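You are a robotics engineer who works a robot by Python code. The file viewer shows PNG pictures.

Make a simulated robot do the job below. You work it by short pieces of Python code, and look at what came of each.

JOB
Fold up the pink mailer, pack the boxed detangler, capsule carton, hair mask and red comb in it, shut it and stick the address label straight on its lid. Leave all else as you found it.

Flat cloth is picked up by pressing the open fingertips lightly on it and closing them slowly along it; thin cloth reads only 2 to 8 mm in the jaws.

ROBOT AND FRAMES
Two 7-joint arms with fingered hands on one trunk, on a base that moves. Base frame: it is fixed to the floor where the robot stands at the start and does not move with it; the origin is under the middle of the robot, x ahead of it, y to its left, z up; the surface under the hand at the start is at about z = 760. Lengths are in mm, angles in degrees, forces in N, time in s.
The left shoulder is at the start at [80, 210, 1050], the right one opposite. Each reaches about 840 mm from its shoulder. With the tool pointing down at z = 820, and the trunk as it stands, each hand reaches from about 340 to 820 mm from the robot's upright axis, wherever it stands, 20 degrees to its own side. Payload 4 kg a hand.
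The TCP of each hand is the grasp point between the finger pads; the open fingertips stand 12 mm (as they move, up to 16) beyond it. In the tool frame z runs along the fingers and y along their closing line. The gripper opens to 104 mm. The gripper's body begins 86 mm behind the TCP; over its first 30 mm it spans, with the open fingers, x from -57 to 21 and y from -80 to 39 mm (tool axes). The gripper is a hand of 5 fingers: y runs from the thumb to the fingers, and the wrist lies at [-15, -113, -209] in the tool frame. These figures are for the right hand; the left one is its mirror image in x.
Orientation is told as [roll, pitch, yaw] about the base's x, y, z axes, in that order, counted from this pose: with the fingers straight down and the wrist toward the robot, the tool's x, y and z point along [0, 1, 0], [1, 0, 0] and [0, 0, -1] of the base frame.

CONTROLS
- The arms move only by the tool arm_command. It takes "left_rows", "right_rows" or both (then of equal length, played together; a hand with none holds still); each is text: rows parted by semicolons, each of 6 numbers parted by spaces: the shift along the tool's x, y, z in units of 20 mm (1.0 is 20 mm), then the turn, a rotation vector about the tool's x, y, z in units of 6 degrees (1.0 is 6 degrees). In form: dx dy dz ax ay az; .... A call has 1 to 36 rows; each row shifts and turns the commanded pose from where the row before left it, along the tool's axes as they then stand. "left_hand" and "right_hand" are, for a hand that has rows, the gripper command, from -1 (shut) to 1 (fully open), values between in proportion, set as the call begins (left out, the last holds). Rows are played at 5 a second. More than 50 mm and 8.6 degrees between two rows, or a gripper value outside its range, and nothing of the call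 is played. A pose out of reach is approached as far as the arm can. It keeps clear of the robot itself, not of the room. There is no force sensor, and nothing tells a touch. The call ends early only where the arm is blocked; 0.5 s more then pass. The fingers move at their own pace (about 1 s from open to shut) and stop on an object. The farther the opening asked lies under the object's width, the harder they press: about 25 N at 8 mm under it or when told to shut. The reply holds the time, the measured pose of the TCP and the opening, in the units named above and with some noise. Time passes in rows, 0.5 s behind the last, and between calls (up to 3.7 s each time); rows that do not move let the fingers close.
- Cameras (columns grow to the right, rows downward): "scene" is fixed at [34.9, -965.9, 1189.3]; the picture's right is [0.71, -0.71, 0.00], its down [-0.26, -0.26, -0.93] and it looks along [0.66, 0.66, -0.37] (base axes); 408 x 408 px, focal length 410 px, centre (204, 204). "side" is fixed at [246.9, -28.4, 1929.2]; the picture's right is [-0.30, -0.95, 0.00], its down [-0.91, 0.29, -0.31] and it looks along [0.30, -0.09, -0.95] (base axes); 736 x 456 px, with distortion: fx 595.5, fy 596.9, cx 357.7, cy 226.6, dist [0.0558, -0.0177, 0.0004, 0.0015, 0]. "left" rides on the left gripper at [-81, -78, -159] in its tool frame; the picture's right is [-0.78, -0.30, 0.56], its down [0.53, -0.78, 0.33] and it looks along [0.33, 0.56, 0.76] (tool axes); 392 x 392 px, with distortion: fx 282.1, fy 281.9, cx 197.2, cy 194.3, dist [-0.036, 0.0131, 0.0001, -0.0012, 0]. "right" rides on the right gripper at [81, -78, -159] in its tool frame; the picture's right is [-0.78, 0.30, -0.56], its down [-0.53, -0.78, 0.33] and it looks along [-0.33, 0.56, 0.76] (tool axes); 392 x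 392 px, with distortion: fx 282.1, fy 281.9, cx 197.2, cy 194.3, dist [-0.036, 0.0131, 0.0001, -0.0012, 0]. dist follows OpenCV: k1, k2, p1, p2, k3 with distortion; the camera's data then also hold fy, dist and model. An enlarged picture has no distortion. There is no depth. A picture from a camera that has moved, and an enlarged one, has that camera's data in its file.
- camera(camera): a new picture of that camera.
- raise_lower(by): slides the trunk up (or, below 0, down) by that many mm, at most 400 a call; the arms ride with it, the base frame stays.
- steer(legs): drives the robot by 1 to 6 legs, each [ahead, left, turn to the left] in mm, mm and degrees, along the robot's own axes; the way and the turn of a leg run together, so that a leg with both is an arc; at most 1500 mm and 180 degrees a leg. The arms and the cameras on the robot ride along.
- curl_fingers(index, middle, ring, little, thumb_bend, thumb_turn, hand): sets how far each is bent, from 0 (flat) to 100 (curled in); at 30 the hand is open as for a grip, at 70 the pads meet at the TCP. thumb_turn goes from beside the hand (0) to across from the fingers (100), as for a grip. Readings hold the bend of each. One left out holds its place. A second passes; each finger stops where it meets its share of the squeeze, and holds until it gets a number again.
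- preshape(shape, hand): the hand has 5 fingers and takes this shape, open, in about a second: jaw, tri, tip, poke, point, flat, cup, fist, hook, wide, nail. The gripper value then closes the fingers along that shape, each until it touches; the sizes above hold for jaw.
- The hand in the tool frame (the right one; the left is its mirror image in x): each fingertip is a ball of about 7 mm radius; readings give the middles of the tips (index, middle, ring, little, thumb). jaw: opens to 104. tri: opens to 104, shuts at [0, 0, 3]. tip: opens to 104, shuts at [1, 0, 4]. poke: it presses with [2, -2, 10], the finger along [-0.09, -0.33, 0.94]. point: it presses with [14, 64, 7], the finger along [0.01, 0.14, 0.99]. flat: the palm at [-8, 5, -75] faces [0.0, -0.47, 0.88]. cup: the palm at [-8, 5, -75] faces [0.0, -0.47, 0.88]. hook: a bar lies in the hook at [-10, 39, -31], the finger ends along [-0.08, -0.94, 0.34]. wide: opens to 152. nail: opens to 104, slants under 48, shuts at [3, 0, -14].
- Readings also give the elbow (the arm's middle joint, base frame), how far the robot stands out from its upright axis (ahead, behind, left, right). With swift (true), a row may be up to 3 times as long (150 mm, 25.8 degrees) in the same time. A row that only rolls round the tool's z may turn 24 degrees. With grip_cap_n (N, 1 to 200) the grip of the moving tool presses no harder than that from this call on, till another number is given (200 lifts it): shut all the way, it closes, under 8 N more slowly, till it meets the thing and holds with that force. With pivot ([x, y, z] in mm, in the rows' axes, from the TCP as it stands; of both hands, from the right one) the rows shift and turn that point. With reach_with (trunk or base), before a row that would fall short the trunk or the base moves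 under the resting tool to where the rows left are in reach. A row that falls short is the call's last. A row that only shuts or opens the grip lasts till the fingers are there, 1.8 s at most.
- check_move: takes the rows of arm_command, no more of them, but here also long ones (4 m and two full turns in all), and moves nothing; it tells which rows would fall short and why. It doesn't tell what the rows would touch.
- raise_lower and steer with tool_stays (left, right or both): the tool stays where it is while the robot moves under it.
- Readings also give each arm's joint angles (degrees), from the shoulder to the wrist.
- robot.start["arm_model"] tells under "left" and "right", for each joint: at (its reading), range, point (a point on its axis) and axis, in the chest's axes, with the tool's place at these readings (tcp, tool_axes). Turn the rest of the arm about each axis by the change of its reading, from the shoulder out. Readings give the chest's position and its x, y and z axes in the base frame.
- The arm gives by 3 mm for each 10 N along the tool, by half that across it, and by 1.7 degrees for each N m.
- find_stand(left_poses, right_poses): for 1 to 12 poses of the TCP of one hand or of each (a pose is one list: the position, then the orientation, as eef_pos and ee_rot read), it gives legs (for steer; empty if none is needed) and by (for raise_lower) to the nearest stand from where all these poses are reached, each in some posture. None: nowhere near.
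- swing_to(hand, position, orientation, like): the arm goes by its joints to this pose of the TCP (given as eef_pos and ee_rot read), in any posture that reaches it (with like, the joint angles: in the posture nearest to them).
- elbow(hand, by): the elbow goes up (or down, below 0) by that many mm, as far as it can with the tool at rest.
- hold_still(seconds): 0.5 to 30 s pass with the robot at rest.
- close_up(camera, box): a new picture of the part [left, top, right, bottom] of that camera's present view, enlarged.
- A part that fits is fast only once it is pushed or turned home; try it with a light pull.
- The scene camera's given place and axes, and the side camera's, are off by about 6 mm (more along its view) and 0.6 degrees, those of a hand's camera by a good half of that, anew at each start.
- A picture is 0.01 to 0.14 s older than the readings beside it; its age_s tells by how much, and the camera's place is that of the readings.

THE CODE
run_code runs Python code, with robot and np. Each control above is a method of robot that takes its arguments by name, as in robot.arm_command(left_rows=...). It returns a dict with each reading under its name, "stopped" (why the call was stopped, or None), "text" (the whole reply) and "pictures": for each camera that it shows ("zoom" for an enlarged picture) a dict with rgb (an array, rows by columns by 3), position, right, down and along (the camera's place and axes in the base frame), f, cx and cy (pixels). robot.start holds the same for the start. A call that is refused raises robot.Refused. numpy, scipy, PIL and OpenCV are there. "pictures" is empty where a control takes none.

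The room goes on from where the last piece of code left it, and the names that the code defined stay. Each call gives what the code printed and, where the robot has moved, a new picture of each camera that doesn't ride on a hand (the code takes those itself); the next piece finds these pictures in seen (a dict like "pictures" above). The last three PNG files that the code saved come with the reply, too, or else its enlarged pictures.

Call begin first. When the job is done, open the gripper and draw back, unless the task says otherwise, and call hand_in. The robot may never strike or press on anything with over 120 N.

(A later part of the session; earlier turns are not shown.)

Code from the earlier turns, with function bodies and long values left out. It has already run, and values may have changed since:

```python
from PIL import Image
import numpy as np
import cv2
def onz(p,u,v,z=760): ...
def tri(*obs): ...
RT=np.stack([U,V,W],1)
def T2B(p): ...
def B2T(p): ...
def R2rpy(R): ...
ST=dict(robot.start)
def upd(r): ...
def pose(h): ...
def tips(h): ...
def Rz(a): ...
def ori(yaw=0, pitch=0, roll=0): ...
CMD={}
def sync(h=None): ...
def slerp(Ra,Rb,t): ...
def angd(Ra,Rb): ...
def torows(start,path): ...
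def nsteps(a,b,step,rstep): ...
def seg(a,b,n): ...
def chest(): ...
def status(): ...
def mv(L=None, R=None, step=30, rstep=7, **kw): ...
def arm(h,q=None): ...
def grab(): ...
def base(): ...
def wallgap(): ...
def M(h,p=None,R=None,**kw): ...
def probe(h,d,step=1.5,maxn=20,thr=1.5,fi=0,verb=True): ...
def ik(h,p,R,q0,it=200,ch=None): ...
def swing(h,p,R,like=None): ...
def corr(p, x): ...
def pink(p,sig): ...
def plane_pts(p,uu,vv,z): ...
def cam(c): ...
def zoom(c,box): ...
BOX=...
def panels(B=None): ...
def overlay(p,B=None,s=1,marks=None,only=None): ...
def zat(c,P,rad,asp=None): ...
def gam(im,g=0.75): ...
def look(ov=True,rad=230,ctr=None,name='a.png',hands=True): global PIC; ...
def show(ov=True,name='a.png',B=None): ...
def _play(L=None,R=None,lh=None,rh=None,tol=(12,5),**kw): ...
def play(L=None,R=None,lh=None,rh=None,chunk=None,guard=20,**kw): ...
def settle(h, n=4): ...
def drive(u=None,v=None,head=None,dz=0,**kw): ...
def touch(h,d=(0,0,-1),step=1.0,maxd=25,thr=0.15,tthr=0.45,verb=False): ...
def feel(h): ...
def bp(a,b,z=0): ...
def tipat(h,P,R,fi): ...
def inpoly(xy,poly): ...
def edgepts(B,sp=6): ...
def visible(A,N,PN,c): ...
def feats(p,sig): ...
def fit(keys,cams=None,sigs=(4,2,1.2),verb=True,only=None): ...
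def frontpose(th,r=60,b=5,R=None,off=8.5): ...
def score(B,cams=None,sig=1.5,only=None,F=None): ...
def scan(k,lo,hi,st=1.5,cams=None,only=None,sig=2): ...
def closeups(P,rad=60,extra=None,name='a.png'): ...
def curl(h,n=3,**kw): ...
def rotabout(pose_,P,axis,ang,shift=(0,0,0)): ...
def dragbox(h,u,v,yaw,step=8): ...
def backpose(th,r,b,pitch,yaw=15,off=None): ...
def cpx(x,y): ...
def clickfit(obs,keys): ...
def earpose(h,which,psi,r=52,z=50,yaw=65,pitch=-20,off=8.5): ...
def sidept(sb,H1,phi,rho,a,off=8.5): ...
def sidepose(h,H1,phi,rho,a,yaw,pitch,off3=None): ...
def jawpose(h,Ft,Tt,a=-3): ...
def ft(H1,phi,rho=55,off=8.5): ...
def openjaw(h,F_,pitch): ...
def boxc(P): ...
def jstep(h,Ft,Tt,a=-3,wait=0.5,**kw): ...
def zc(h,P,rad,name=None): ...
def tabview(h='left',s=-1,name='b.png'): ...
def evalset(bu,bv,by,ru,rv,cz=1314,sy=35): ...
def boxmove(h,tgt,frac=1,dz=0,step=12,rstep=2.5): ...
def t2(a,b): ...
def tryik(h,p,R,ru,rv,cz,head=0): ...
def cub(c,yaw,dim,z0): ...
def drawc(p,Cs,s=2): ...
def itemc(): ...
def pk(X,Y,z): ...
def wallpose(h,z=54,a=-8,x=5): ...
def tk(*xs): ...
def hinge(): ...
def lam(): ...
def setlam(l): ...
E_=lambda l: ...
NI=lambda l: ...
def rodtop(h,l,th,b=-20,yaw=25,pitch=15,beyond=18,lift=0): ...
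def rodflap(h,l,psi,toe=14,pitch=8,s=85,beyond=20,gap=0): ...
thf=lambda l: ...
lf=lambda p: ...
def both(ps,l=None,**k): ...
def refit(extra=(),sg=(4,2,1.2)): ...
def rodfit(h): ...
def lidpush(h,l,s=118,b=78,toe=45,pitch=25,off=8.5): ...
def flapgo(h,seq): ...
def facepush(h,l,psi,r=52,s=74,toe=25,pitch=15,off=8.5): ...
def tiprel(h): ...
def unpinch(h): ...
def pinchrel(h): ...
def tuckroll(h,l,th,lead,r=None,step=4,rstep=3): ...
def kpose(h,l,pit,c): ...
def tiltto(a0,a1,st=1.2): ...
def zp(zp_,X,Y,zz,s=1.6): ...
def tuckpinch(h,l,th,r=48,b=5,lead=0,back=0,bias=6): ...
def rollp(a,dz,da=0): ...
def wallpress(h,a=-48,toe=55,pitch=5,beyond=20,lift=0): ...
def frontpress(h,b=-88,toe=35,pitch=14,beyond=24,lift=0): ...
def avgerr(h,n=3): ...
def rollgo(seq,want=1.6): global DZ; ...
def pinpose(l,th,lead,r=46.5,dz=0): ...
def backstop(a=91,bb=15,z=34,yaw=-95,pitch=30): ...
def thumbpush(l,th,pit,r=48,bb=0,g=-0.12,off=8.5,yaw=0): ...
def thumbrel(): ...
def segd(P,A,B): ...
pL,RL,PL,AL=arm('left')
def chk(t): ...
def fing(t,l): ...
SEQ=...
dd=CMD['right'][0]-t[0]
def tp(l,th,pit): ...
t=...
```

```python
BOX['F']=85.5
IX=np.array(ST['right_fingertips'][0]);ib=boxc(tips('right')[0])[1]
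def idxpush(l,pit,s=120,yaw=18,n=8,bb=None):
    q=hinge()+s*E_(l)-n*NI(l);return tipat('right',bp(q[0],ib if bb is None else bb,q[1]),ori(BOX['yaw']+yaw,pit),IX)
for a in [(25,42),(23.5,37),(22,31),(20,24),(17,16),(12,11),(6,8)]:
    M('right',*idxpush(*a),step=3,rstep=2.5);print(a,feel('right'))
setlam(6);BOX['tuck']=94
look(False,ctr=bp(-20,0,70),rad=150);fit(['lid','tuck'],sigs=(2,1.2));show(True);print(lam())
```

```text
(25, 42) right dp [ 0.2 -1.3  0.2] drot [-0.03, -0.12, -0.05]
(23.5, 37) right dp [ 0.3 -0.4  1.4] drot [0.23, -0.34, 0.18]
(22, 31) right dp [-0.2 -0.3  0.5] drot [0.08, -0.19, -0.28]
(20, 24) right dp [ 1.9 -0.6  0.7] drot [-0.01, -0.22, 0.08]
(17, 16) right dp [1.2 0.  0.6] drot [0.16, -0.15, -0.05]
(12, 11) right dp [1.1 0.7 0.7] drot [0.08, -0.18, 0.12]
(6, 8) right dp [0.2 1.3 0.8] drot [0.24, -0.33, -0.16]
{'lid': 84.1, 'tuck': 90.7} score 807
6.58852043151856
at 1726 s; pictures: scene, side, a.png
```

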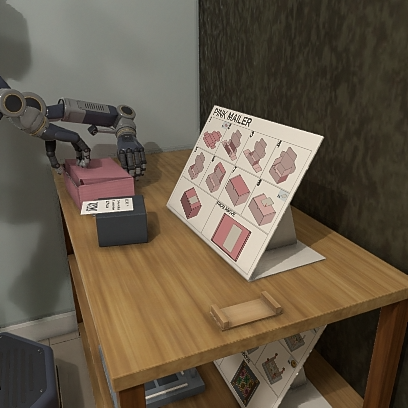

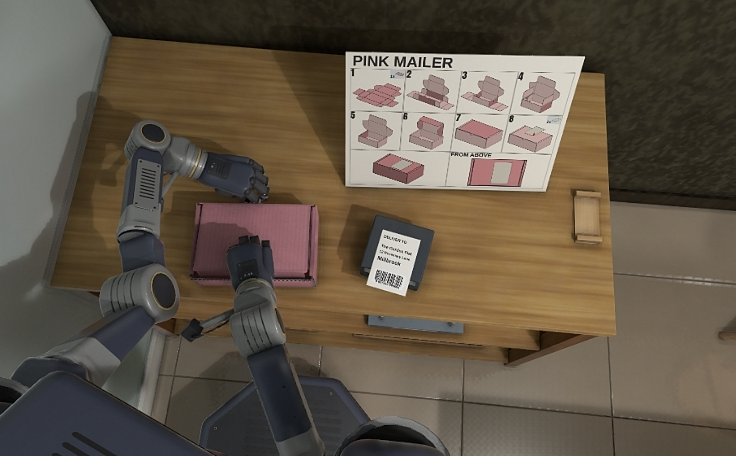

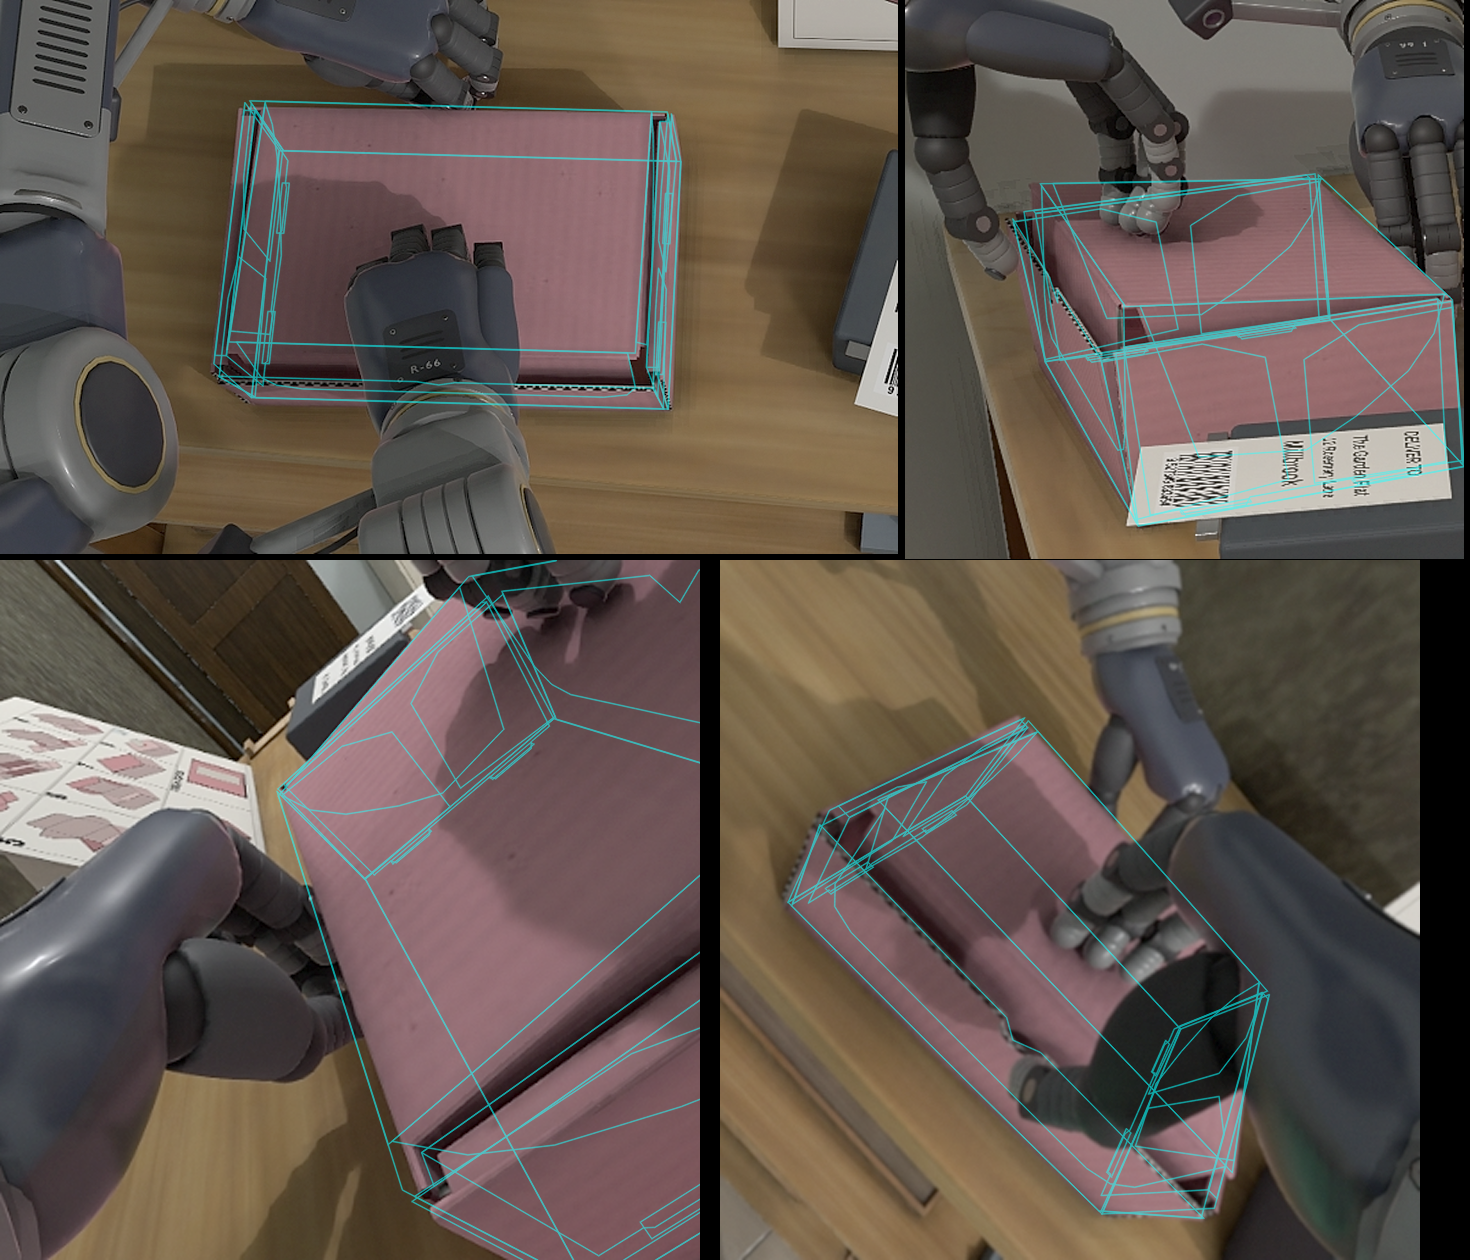

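```python
M('left',CMD['left'][0]+Rz(BOX['yaw'])@[14,0,0],step=5)
for l in np.arange(5,-4.1,-0.8):
    M('right',*idxpush(l,8),step=3);e=pose('right')[0]-CMD['right'][0]
    print(round(l,1),feel('right'),'tip z %.1f'%boxc(tips('right')[0])[2],ST['right_fingertips'][0])
    if e[2]>3.2: break
setlam(0);BOX['tuck']=90
look(False,ctr=bp(-20,0,70),rad=150);fit(['lid','u','B','F'],sigs=(2,1.2));show(False);print(lam())
```

```text
5.0 right dp [-0.  -0.2  0.8] drot [0.24, -0.33, -0.16] tip z 100.4 [6.2, 30.8, 4.2]
4.2 right dp [0.4 0.  1.3] drot [0.24, -0.33, -0.16] tip z 99.2 [6.2, 30.8, 4.2]
3.4 right dp [1.  0.2 0.2] drot [0.24, -0.33, -0.16] tip z 96.5 [6.2, 30.8, 4.2]
2.6 right dp [1.8 0.  0.7] drot [0.24, -0.33, -0.16] tip z 95.3 [6.2, 30.8, 4.2]
1.8 right dp [ 0.7 -0.9  0.1] drot [0.15, -0.37, -0.18] tip z 93.2 [7.3, 29.1, 3.7]
1.0 right dp [-0.1  0.3 -0. ] drot [0.24, -0.33, -0.16] tip z 90.9 [6.2, 30.3, 4.4]
0.2 right dp [ 0.5 -0.1  0.3] drot [0.15, -0.37, -0.18] tip z 89.6 [6.2, 30.3, 4.4]
-0.6 right dp [ 0.7 -0.9  0.4] drot [0.15, -0.37, -0.18] tip z 88.0 [6.2, 30.3, 4.4]
-1.4 right dp [ 0.5 -1.4  2.1] drot [0.2, -0.24, -0.16] tip z 87.9 [6.2, 30.3, 4.4]
-2.2 right dp [-0.7  0.3  0.6] drot [0.15, -0.37, -0.18] tip z 85.2 [5.1, 29.9, 3.9]
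-3.0 right dp [-0.7  0.3  2.1] drot [0.19, -0.46, -0.18] tip z 85.2 [5.1, 29.9, 3.9]
-3.8 right dp [1.2 0.  3.2] drot [0.23, -0.56, -0.18] tip z 84.6 [5.1, 29.9, 3.9]
{'lid': 92.4, 'u': 552.9, 'B': 90.3, 'F': 87.7} score 1110
-2.662801383184913
at 1734 s; pictures: scene, side, a.png
```

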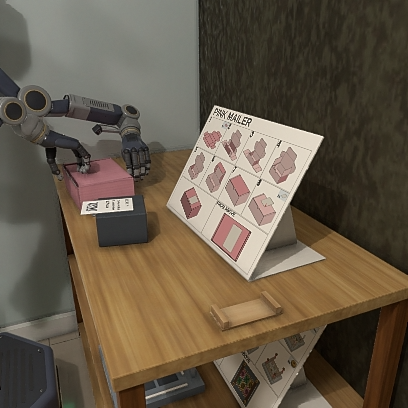

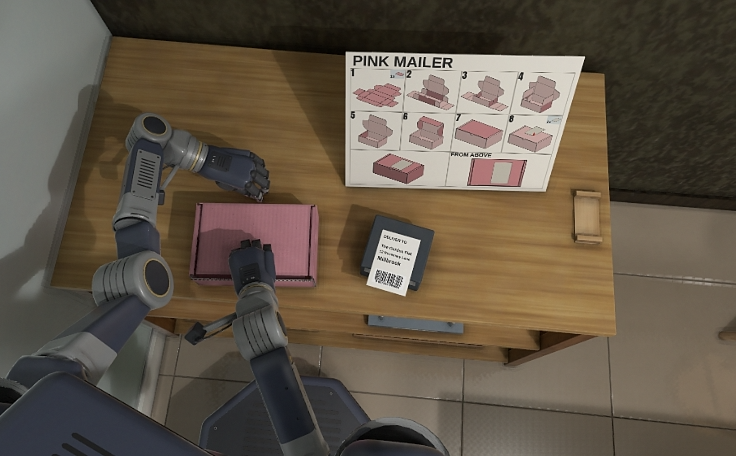

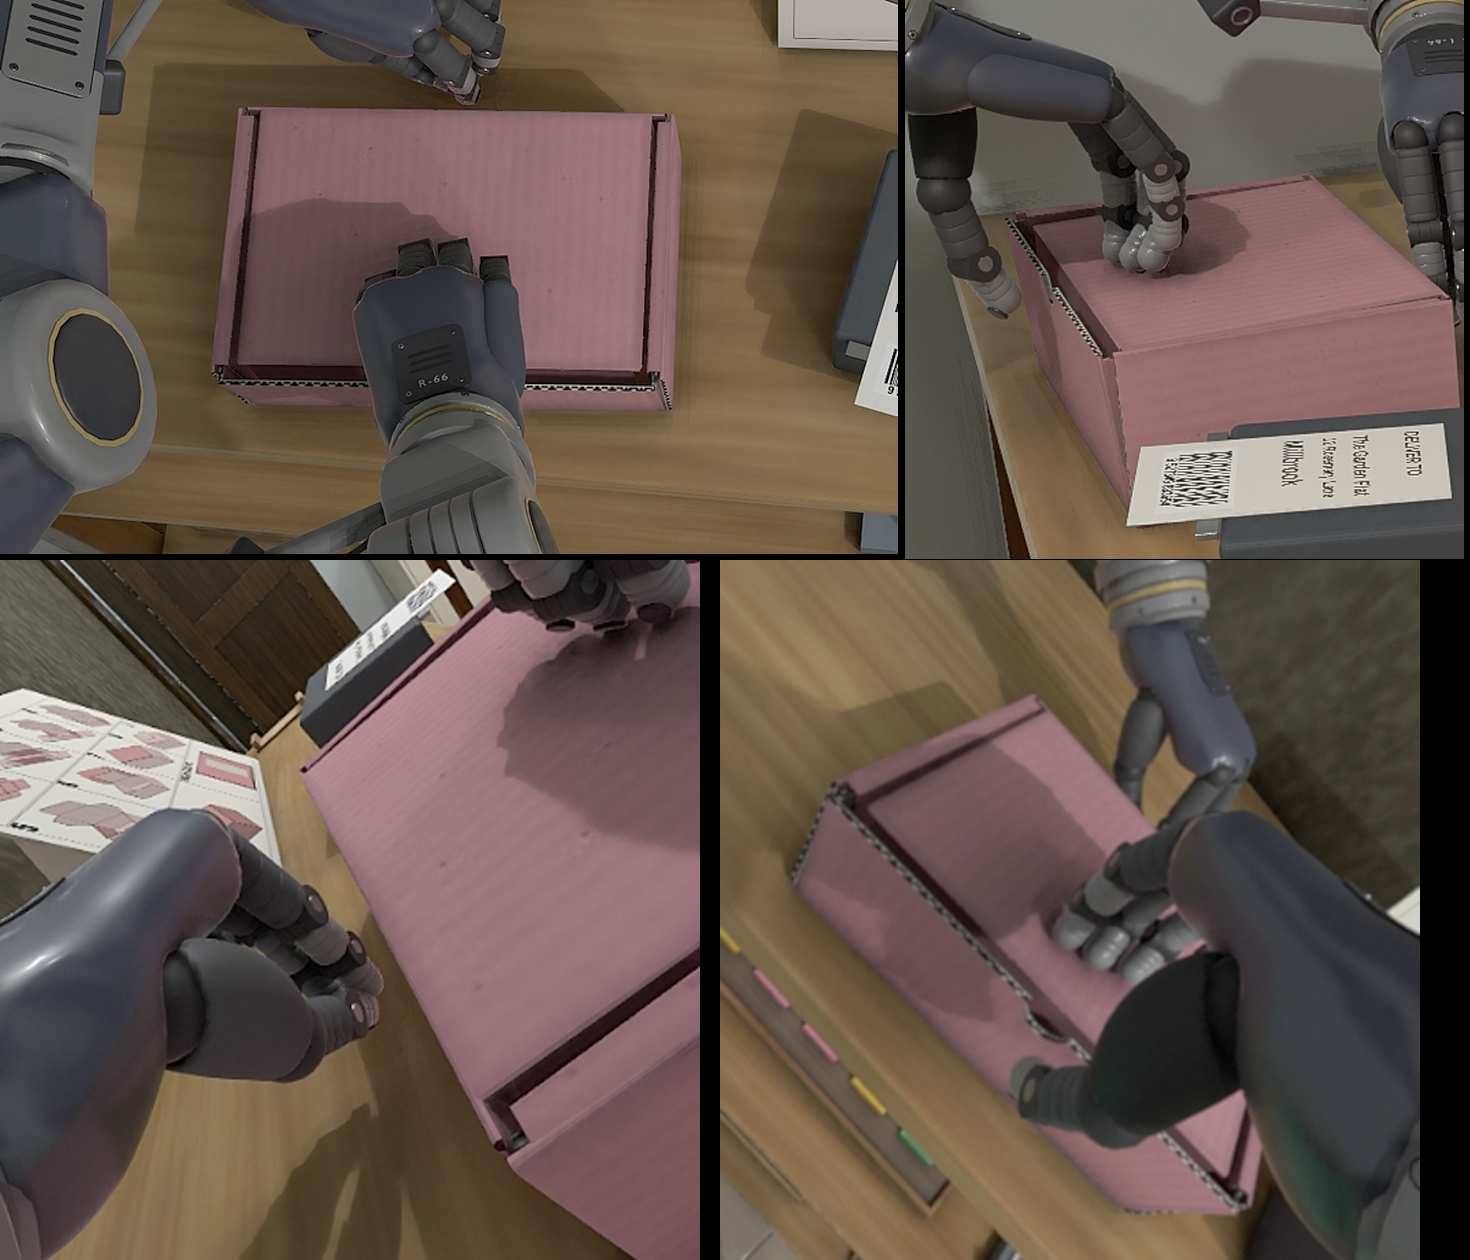

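```python
M('right',CMD['right'][0]+[0,0,14],step=1.5)
M('right',CMD['right'][0]+[-10,-10,50],step=10)
for w in (0.5,6):
    upd(robot.hold_still(seconds=w))
    look(False,ctr=bp(-20,0,70),rad=150);fit(['lid','B','F'],sigs=(2,1.2));print(lam())
show(False)
```

```text
{'lid': 91.6, 'B': 90.3, 'F': 87.5} score 1150
-1.9436472400446263
{'lid': 91.3, 'B': 90.5, 'F': 87.4} score 1146
-1.7910824431933747
at 1744 s; pictures: scene, side, a.png
```

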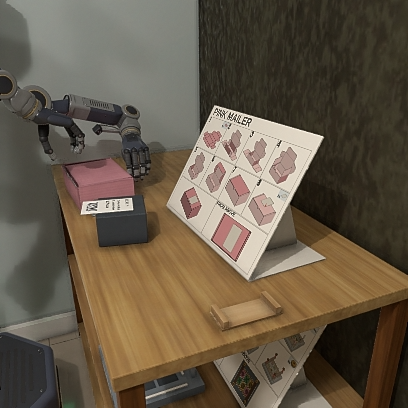

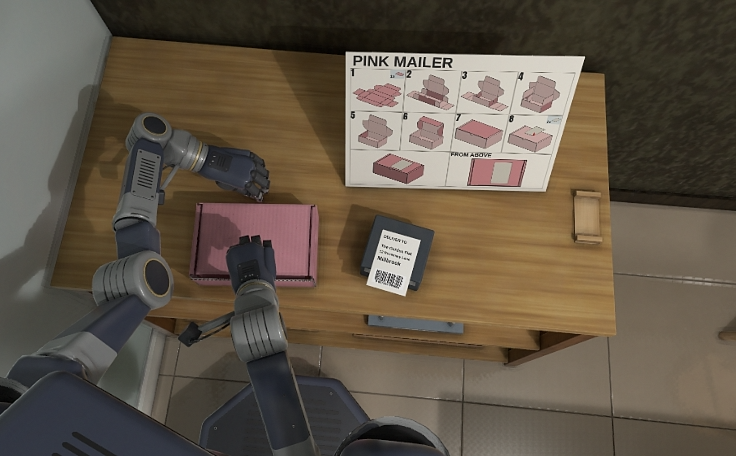

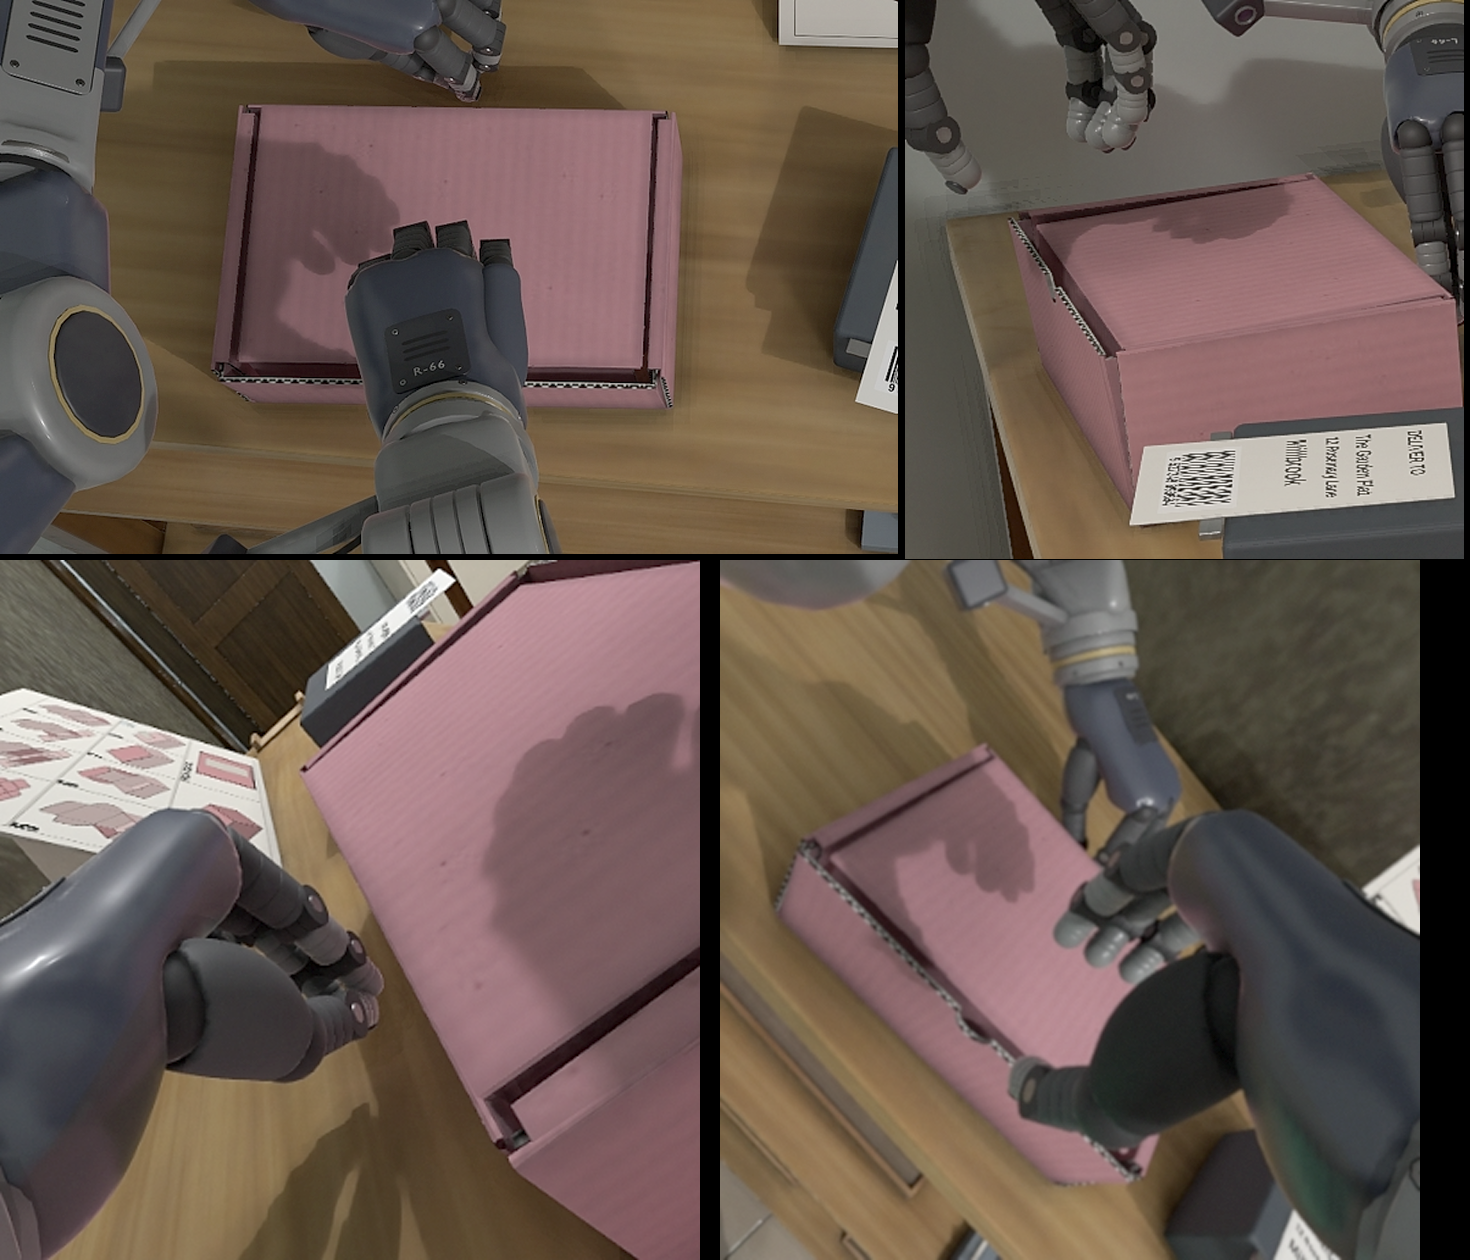

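```python
M('left',bp(115,25,130),ori(BOX['yaw']-85,25),step=15,rstep=4)
M('left',bp(100,100,200),ori(BOX['yaw']-52,25),step=15,rstep=4)
M('left',bp(20,170,220),ori(BOX['yaw']-30,20),step=15,rstep=4);print(wallgap())
M('right',np.array([470,170,960.]),ori(-10,20),step=20,rstep=5)
LP=np.array([525,20,846.])
zs=zat('side',LP,85);zc_=zat('scene',LP,90);zr=zc('right',LP,85)
im=np.hstack([cv2.resize(gam(z['rgb']),(int(600*z['rgb'].shape[1]/z['rgb'].shape[0]),600),interpolation=cv2.INTER_CUBIC) for z in (zs,zc_)])
Image.fromarray(im).save('a.png');Image.fromarray(cv2.resize(gam(zr['rgb']),None,fx=2,fy=2,interpolation=cv2.INTER_CUBIC)).save('b.png')
zk=zoom('side',[440,105,575,195]);Image.fromarray(cv2.resize(gam(zk['rgb']),None,fx=1.5,fy=1.5,interpolation=cv2.INTER_CUBIC)).save('c.png')
print([z['rgb'].shape for z in (zs,zc_,zr)])
```

```text
87.81661780766422
[(454, 736, 3), (408, 408, 3), (392, 392, 3)]
at 1756 s; pictures: scene, side, a.png, b.png, c.png
```

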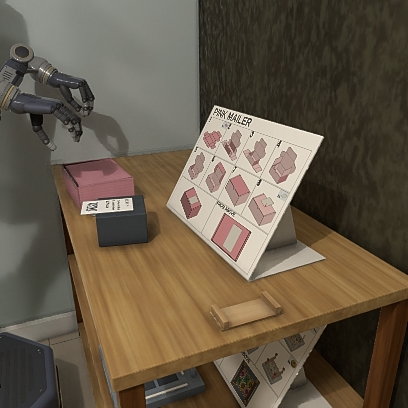

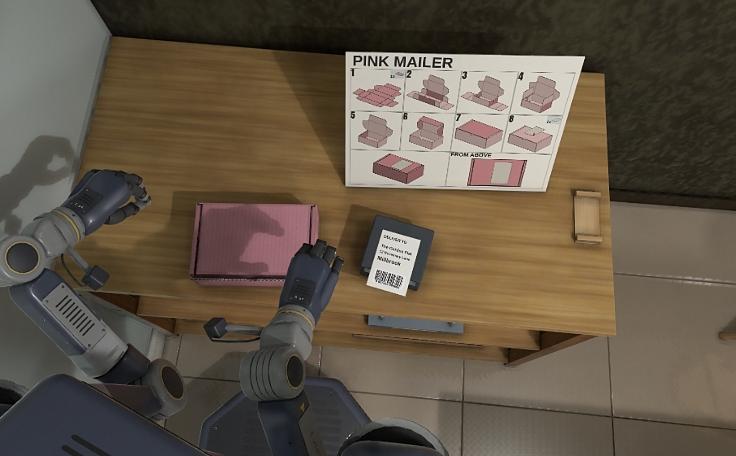

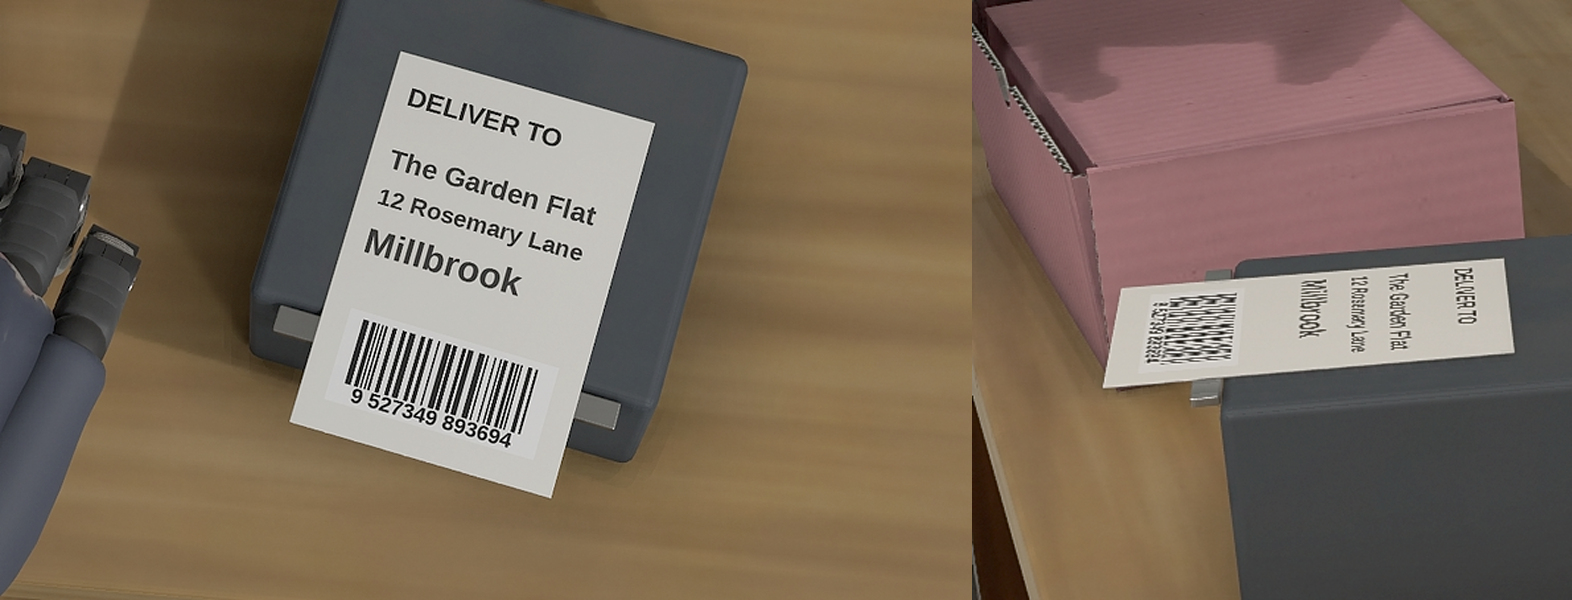

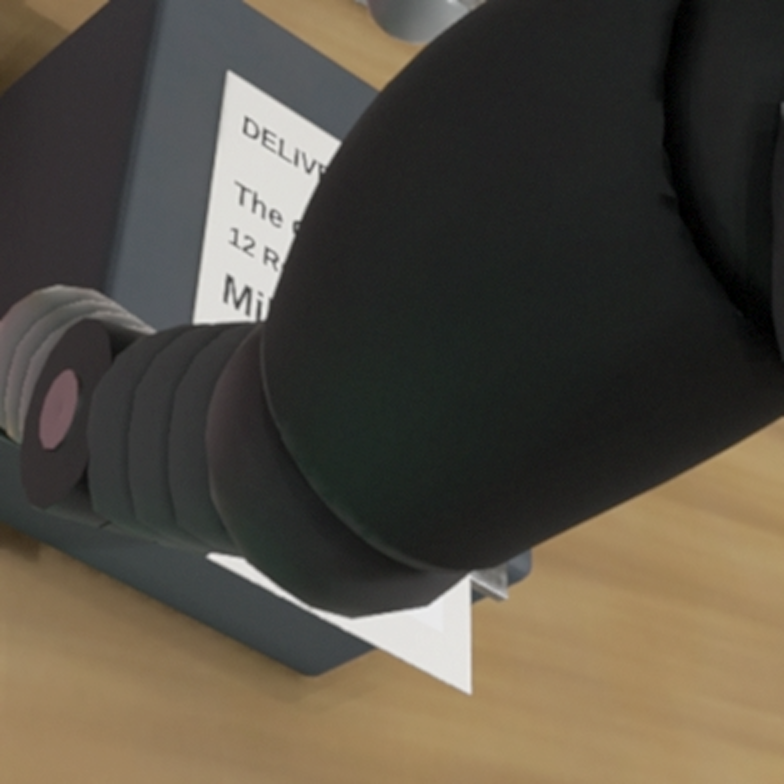

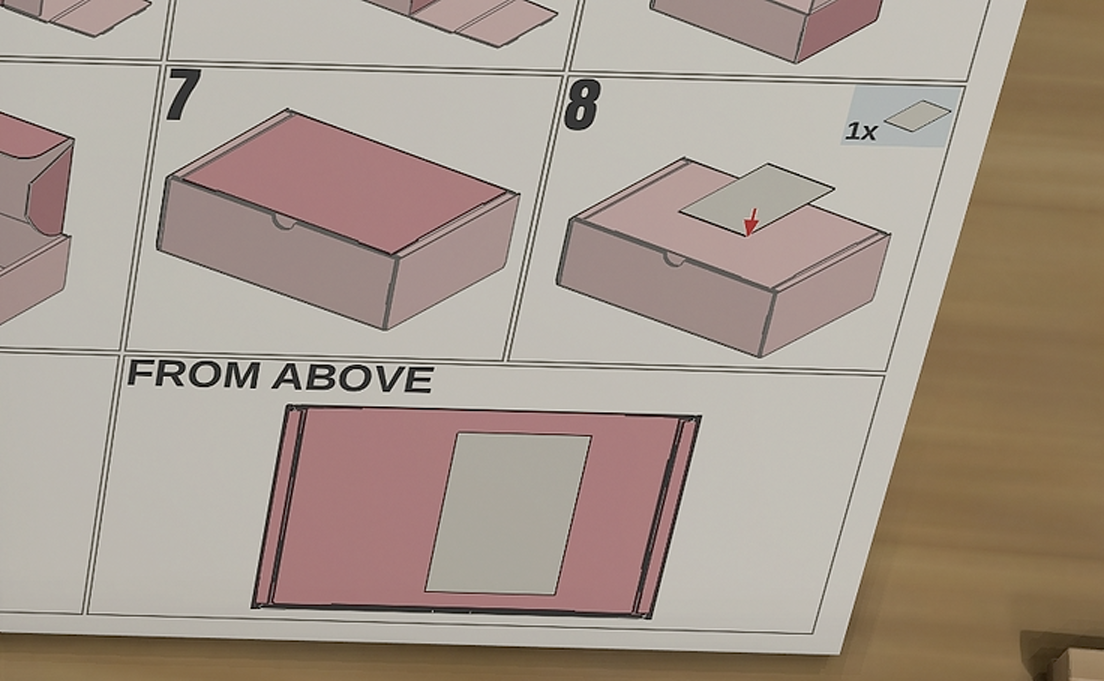

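```python
Hh=cv2.getPerspectiveTransform(np.float32([[287,405],[702,416],[651,618],[252,608]]),np.float32([[74,117],[74,-117],[-74,-117],[-74,117]]))
q=cv2.perspectiveTransform(np.float32([[[458,432],[592,436],[556,595],[425,591]]]),Hh)[0];print(q,q.mean(0))
s1=600/454;s2=600/408;W1=int(600*736/454)
def T2(a,b):
    X,e=tri((zs,(a[0]+.5)/s1-.5,(a[1]+.5)/s1-.5),(zc_,(b[0]-W1+.5)/s2-.5,(b[1]+.5)/s2-.5));return B2T(X),e
LC=[]
for a,b_ in [((401,51),(1504,258)),((655,123),(1515,353)),((551,498),(1103,388)),((290,421),(1121,287))]:
    X,e=T2(a,b_);LC.append(X);print(X,e)
LC=np.array(LC);print([np.linalg.norm(LC[i]-LC[(i+1)%4]).round(1) for i in range(4)],LC.mean(0),np.degrees(np.arctan2(*(LC[0]+LC[1]-LC[2]-LC[3])[[1,0]])))
print('bar',T2((614,429),(1191,399)),T2((273,328),(1206,271)))
for px,zz in [((227,70),846),((471,694),846),((206,555),846)]:
    print('rc',B2T(onz(zr,(px[0]+.5)/2-.5,(px[1]+.5)/2-.5,zz)))
for i,px in [(0,(227,70)),(2,(471,694)),(3,(206,555))]:
    a=[(401,51),(655,123),(551,498),(290,421)][i]
    X,e=tri((zs,(a[0]+.5)/s1-.5,(a[1]+.5)/s1-.5),(zr,(px[0]+.5)/2-.5,(px[1]+.5)/2-.5));print(i,B2T(X),e)
```

```text
[[ 58.2  18.2]
 [ 57.9 -57.8]
 [-58.5 -58.4]
 [-57.9  18.3]] [ -0.1 -19.9]
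[599.4  50.5 836.5] [0.4, 0.4]
[585.3 -24.1 836.4] [0.4, 0.4]
[473.1  -2.8 836.2] [0.3, 0.3]
[487.3  71.8 836.8] [0.3, 0.3]
[np.float64(75.9), np.float64(114.2), np.float64(75.9), np.float64(114.1)] [536.3  23.8 836.5] -10.75485115328436
bar (array([494.8, -18.9, 835.6]), [0.4, 0.4]) (array([513.7,  79.2, 835.3]), [0.1, 0.1])
rc [588.6  59.8 846. ]
rc [468.2   8.  846. ]
rc [480.   70.8 846. ]
0 [599.3  50.4 835.1] [0.2, 0.2]
2 [472.8  -2.8 836. ] [0.0, 0.0]
3 [482.6  71.  845.7] [2.4, 2.4]
at 1756 s; pictures: none, as the robot has not moved
```

```python
LCEN=np.array([536.2,23.8,836.2]);LYAW=-10.75
def lp(x,y,z=0): return LCEN+Rz(LYAW)@np.array([x,y,z],float)
def labpinch(back=0,pitch=85,dz=0,depth=9,y=0,roll=0):
    R=ori(LYAW,pitch)@Rz(roll);return (lp(-57+depth-back,y,dz)-R@np.array([0,0,3.5]),R)
place=(bp(-52,-20,108),ori(BOX['yaw'],68))
for (ru,rv,cz) in [(45,150,1220),(45,150,1120),(45,150,1050),(45,200,1120),(45,234,1120),(45,100,1120)]:
    print(ru,rv,cz,tryik('right',*labpinch(),ru,rv,cz),tryik('right',*labpinch(back=45),ru,rv,cz),tryik('right',*place,ru,rv,cz))
def rpy(t): return [float(x) for x in T2B(t[0])]+[float(x) for x in R2rpy(RT@t[1])]
r=robot.find_stand(right_poses=[rpy(labpinch()),rpy(labpinch(back=45)),rpy(place)]);print(r['text'][:400])
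status();print(ST['how far the robot stands out'] if 'how far the robot stands out' in ST else [k for k in ST])
```

```text
45 150 1220 ([41, -15, -51, 55, 10, 80, -22], np.float64(0.0)) ([38, -23, -41, 58, 2, 83, -19], np.float64(0.0)) ([-34, 14, -43, 59, -102, -75, 116], np.float64(0.0))
45 150 1120 ([44, -30, -41, 83, -8, 62, -15], np.float64(0.0)) ([39, -38, -35, 86, -11, 67, -14], np.float64(0.0)) ([-42, 10, -26, 80, -102, -65, 97], np.float64(0.0))
45 150 1050 ([48, -39, -43, 99, -18, 52, -10], np.float64(0.0)) ([42, -46, -37, 102, -19, 58, -10], np.float64(0.2)) ([-50, 12, -17, 91, -96, -61, 83], np.float64(0.0))
45 200 1120 ([21, -24, -24, 86, 5, 60, -17], np.float64(0.0)) ([21, -32, -22, 89, 2, 64, -16], np.float64(0.0)) ([-27, 1, -33, 89, -107, -57, 100], np.float64(0.0))
45 234 1120 ([5, -23, -9, 87, 12, 59, -17], np.float64(0.0)) ([7, -31, -11, 90, 9, 64, -16], np.float64(0.0)) ([-11, -6, -41, 94, -114, -49, 104], np.float64(0.0))
45 100 1120 ([60, -40, -49, 79, -23, 68, -12], np.float64(0.0)) ([53, -45, -42, 81, -23, 72, -12], np.float64(0.0)) ([-52, 19, -21, 70, -100, -69, 98], np.float64(0.0))
legs: []
by: -100.0
left p [559.3 467.9 978.5] err [-0.9  1.5 -1.8] 0.2 elb [250.5 402.1 927. ] q [-19  17  52 121  35 -97 -46] gap 0.1
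right p [469.8 169.6 961.4] err [-0.2 -0.4  1.4] 0.3 elb [ 59.4  94.9 956.2] q [ 36 -28 -78 130 -61 -70  30] gap 46.1
['stopped', 'text', 'time_s', 'left_eef_pos', 'left_ee_rot', 'left_finger_gap', 'left_shape', 'left_bend', 'left_fingertips', 'left_joint angles', 'left_elbow', 'right_eef_pos', 'right_ee_rot', 'right_finger_gap', 'right_shape', 'right_bend', 'right_fingertips', 'right_joint angles', 'right_elbow', 'trunk travel left (down, up)', 'robot x, y, heading', 'stands out', 'chest position', 'chest axes', 'pictures', 'arm_model', "left joints allow a turn about the tool's z of", "right joints allow a turn about the tool's z of", 'stopped in leg 1', 'right hand out of reach, approached as far as the arm can']
at 1756 s; pictures: scene, side
```

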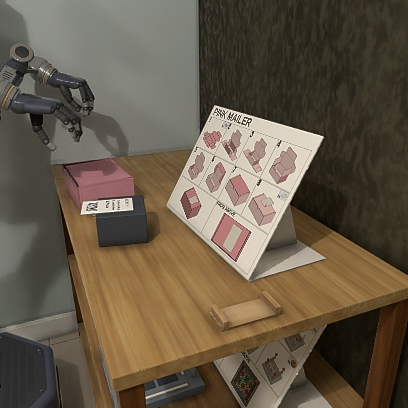

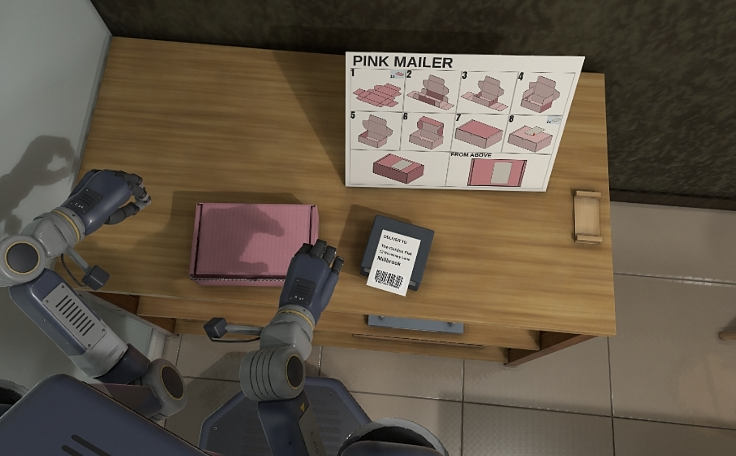

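```python
M('left',CMD['left'][0]+[20,-20,50],ori(-25,25),step=20)
M('right',CMD['right'][0]+[20,-40,60],ori(-10,30),step=20)
drive(u=48,v=215);print(ST['trunk travel left (down, up)'],ST['stands out'])
tgt=(np.array([450,50,985.]),ori(LYAW,85));b,hd=base()
q,e=ik('right',*tgt,np.array([15,-25,-15,100,5,40,-15]),ch=(np.array([b[0],b[1],ST['chest position'][2]]),Rz(hd)));print(np.round(q),e)
swing('right',*tgt,like=q);status()
```

```text
base (array([ 47.2, 217. ,   0. ]), -0.10000000000000142) chest z 1218.6 wallgap 126
[-593.0, 247.0] [512.0, 270.0, 366.0, 300.0]
[ 15. -34. -20. 101.   5.  56. -19.] 0.0033930340385849183
Traceback (most recent call last):
  File "code230", line 6, in <module>
    swing('right',*tgt,like=q);status()
    ~~~~~^^^^^^^^^^^^^^^^^^^^^
  File "code18", line 9, in swing
    r=upd(robot.swing_to(**a))
          ~~~~~~~~~~~~~~^^^^^
Refused: it found no way there; nothing moved
at 1759 s; pictures: scene, side
```

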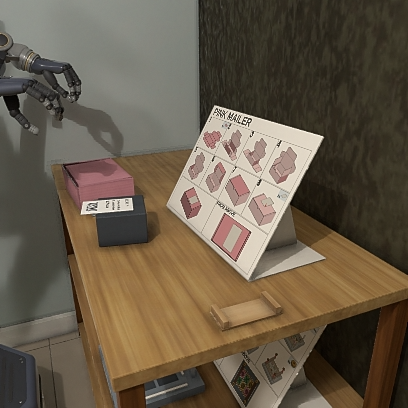

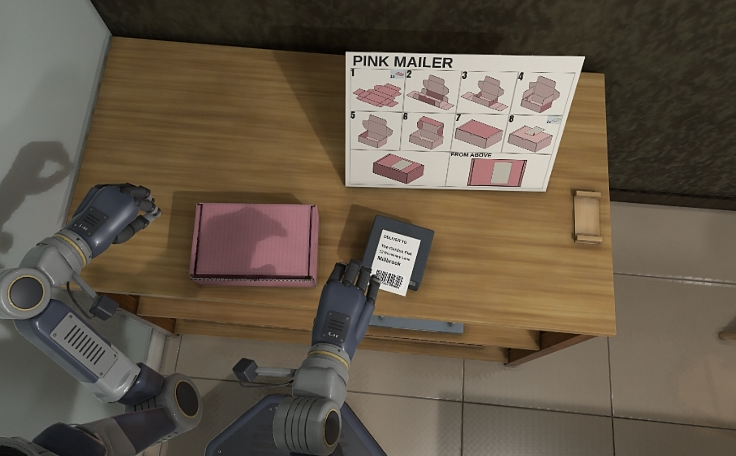

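```python
status()
M('right',np.array([520,10,1010.]),ori(-5,30),step=20,rstep=4);status()
b,hd=base()
for P_ in ([520,20,990.],[480,30,960.],[560,10,1000.]):
    tgt=(np.array(P_),ori(LYAW,85))
    q,e=ik('right',*tgt,np.array([5,-20,-10,95,5,45,-15]),ch=(np.array([b[0],b[1],ST['chest position'][2]]),Rz(hd)));print(np.round(q),e)
    try:
        swing('right',*tgt,like=q);break
    except robot.Refused as ex: print(ex)
status()
```

```text
left p [ 525.2  427.4 1029.3] err [0. 0. 0.] 0.0 elb [231.2 374.  941.7] q [-19  25  49 123  32 -99 -42] gap 0.1
right p [ 435.2  108.  1020.3] err [0. 0. 0.] 0.0 elb [ 15.9  58.  943.4] q [ 35 -23 -76 138 -60 -68  26] gap 46.1
left p [ 525.6  427.  1029.4] err [ 0.5 -0.3  0.1] 0.0 elb [231.5 372.4 940.8] q [-19  25  49 123  32 -99 -42] gap 0.1
right p [ 520.4   11.5 1011. ] err [0.4 1.5 1. ] 0.2 elb [107.1   4.2 919.6] q [ 50  -1 -53 133  -8 -66   6] gap 46.1
[ 10. -20. -14.  96.  13.  47. -20.] 0.012420054835712931
it found no way there; nothing moved
[  9. -26. -14.  93.  11.  56. -19.] 0.06015102933580588
it found no way there; nothing moved
[ 11. -12. -14.  93.  15.  43. -21.] 0.1694950744472646
it found no way there; nothing moved
left p [ 525.6  427.  1029.4] err [ 0.5 -0.3  0.1] 0.0 elb [231.5 372.4 940.8] q [-19  25  49 123  32 -99 -42] gap 0.1
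right p [ 520.4   11.5 1011. ] err [0.4 1.5 1. ] 0.2 elb [107.1   4.2 919.6] q [ 50  -1 -53 133  -8 -66   6] gap 46.1
at 1762 s; pictures: scene, side
```

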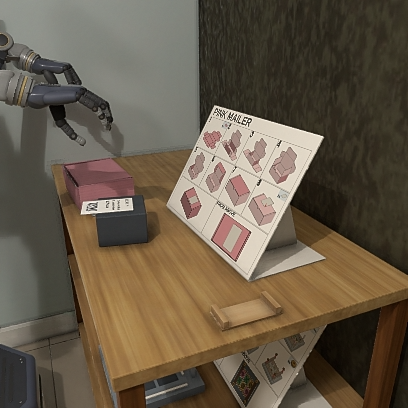

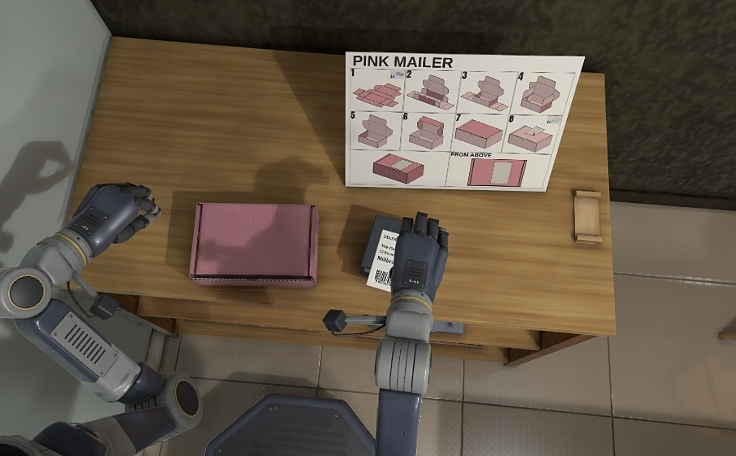

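```python
M('right',np.array([520,18,1010.]),ori(1,36),step=15,rstep=3);status()
for pit,P_ in [(48,[520,18,1005]),(58,[515,18,1000]),(68,[510,18,995]),(78,[505,18,990]),(85,[500,18,985])]:
    M('right',np.array(P_,float),ori(1,pit),step=15,rstep=3);print(pit,np.round(ST['right_joint angles']).astype(int),B2T(ST['right_elbow']))
```

```text
left p [ 525.7  427.2 1029.4] err [ 0.5 -0.2  0.1] 0.0 elb [231.9 374.6 939.8] q [-19  25  49 123  32 -99 -42] gap 0.1
right p [ 519.8   17.9 1010.1] err [-0.2 -0.1  0.1] 0.1 elb [ 73.8  50.5 927.2] q [ 52 -11 -46 133   5 -53 -13] gap 46.1
48 [ 38 -22 -28 129  26 -29 -35] [ 19.9  79.5 949.1]
58 [  4 -26  -1 123  59  -5 -59] [-17.9  13.6 956.6]
68 [-38 -32  22 115  52  26 -42] [-12.  -94.  974.5]
78 [-48 -32  25 106  42  44 -32] [   6.3 -121.7  975.2]
85 [-51 -31  26  99  37  55 -26] [  19.  -121.6  969.4]
at 1770 s; pictures: scene, side
```

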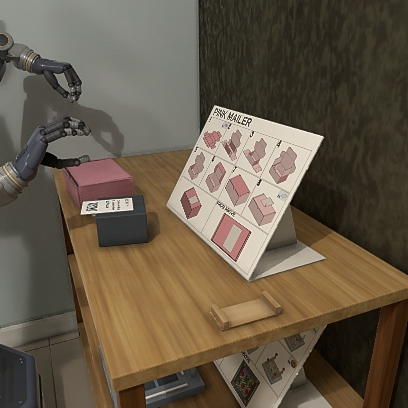

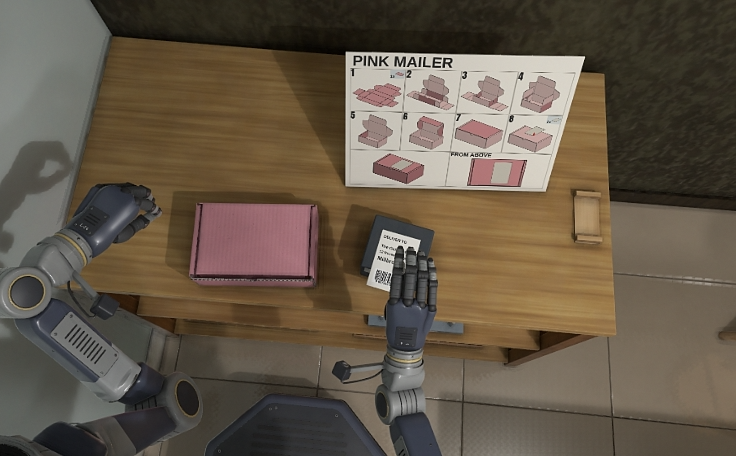

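```python
upd(robot.preshape(shape='tri',hand='right'))
M('right',np.array([435,45,985.]),ori(LYAW,85),step=15,rstep=3,rh=-1,grip_cap_n=200);upd(robot.hold_still(seconds=1.0))
print(ST['right_finger_gap'],ST['right_fingertips'])
M('right',CMD['right'][0]+[0,0,1],rh=-0.6);upd(robot.hold_still(seconds=1.0))
print(ST['right_finger_gap'],ST['right_fingertips'])
drive(dz=-95)
t=labpinch(back=45);M('right',t[0]+[0,0,20],t[1],step=12);M('right',*t,step=8)
print(settle('right'));M('right',*labpinch(back=30),step=8);status()
print(np.array([Rz(-LYAW)@(x-LCEN) for x in tips('right')]))
def lablook(name='a.png',P=None,rad=45):
    P=lp(-57,0) if P is None else P
    global LZ
    LZ=dict(side=zat('side',P,rad*1.1),scene=zat('scene',P,rad*1.2),right=zc('right',P,rad))
    ims=[cv2.resize(gam(z['rgb']),(int(500*z['rgb'].shape[1]/z['rgb'].shape[0]),500),interpolation=cv2.INTER_CUBIC) for z in LZ.values()]
    Image.fromarray(np.hstack(ims)).save(name)
lablook()
```

```text
55.1 [[8.0, 56.3, 3.7], [-9.2, 20.5, 3.6], [-25.1, -7.0, -56.4], [-35.7, -8.3, -61.9], [-0.5, -28.6, 2.7]]
20.3 [[7.4, 13.3, 2.5], [-8.9, 12.5, 2.0], [-25.5, -6.8, -57.1], [-35.9, -7.9, -63.7], [0.6, -9.3, 0.0]]
base (array([ 47.4, 217. ,   0. ]), -0.10000000000000142) chest z 1125.2 wallgap 126
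[-0.3  0.2  0.2]
left p [524.2 427.4 934.8] err [ 0.1 -0.1 -0.5] 0.0 elb [230.  372.9 847.2] q [-19  25  48 123  32 -99 -42] gap 0.1
right p [457.9  37.8 836.7] err [ 1.7 -1.2  0.2] 0.5 elb [ 12.7 -94.5 862.7] q [-40 -26   5  88  41  74 -40] gap 20.3
[[ -73.9    8.4   17.9]
 [ -73.9   -9.7   17.5]
 [-134.6  -26.3   -1.4]
 [-142.   -38.3   -2.1]
 [ -79.1   -1.5  -17.3]]
at 1782 s; pictures: scene, side, a.png
```

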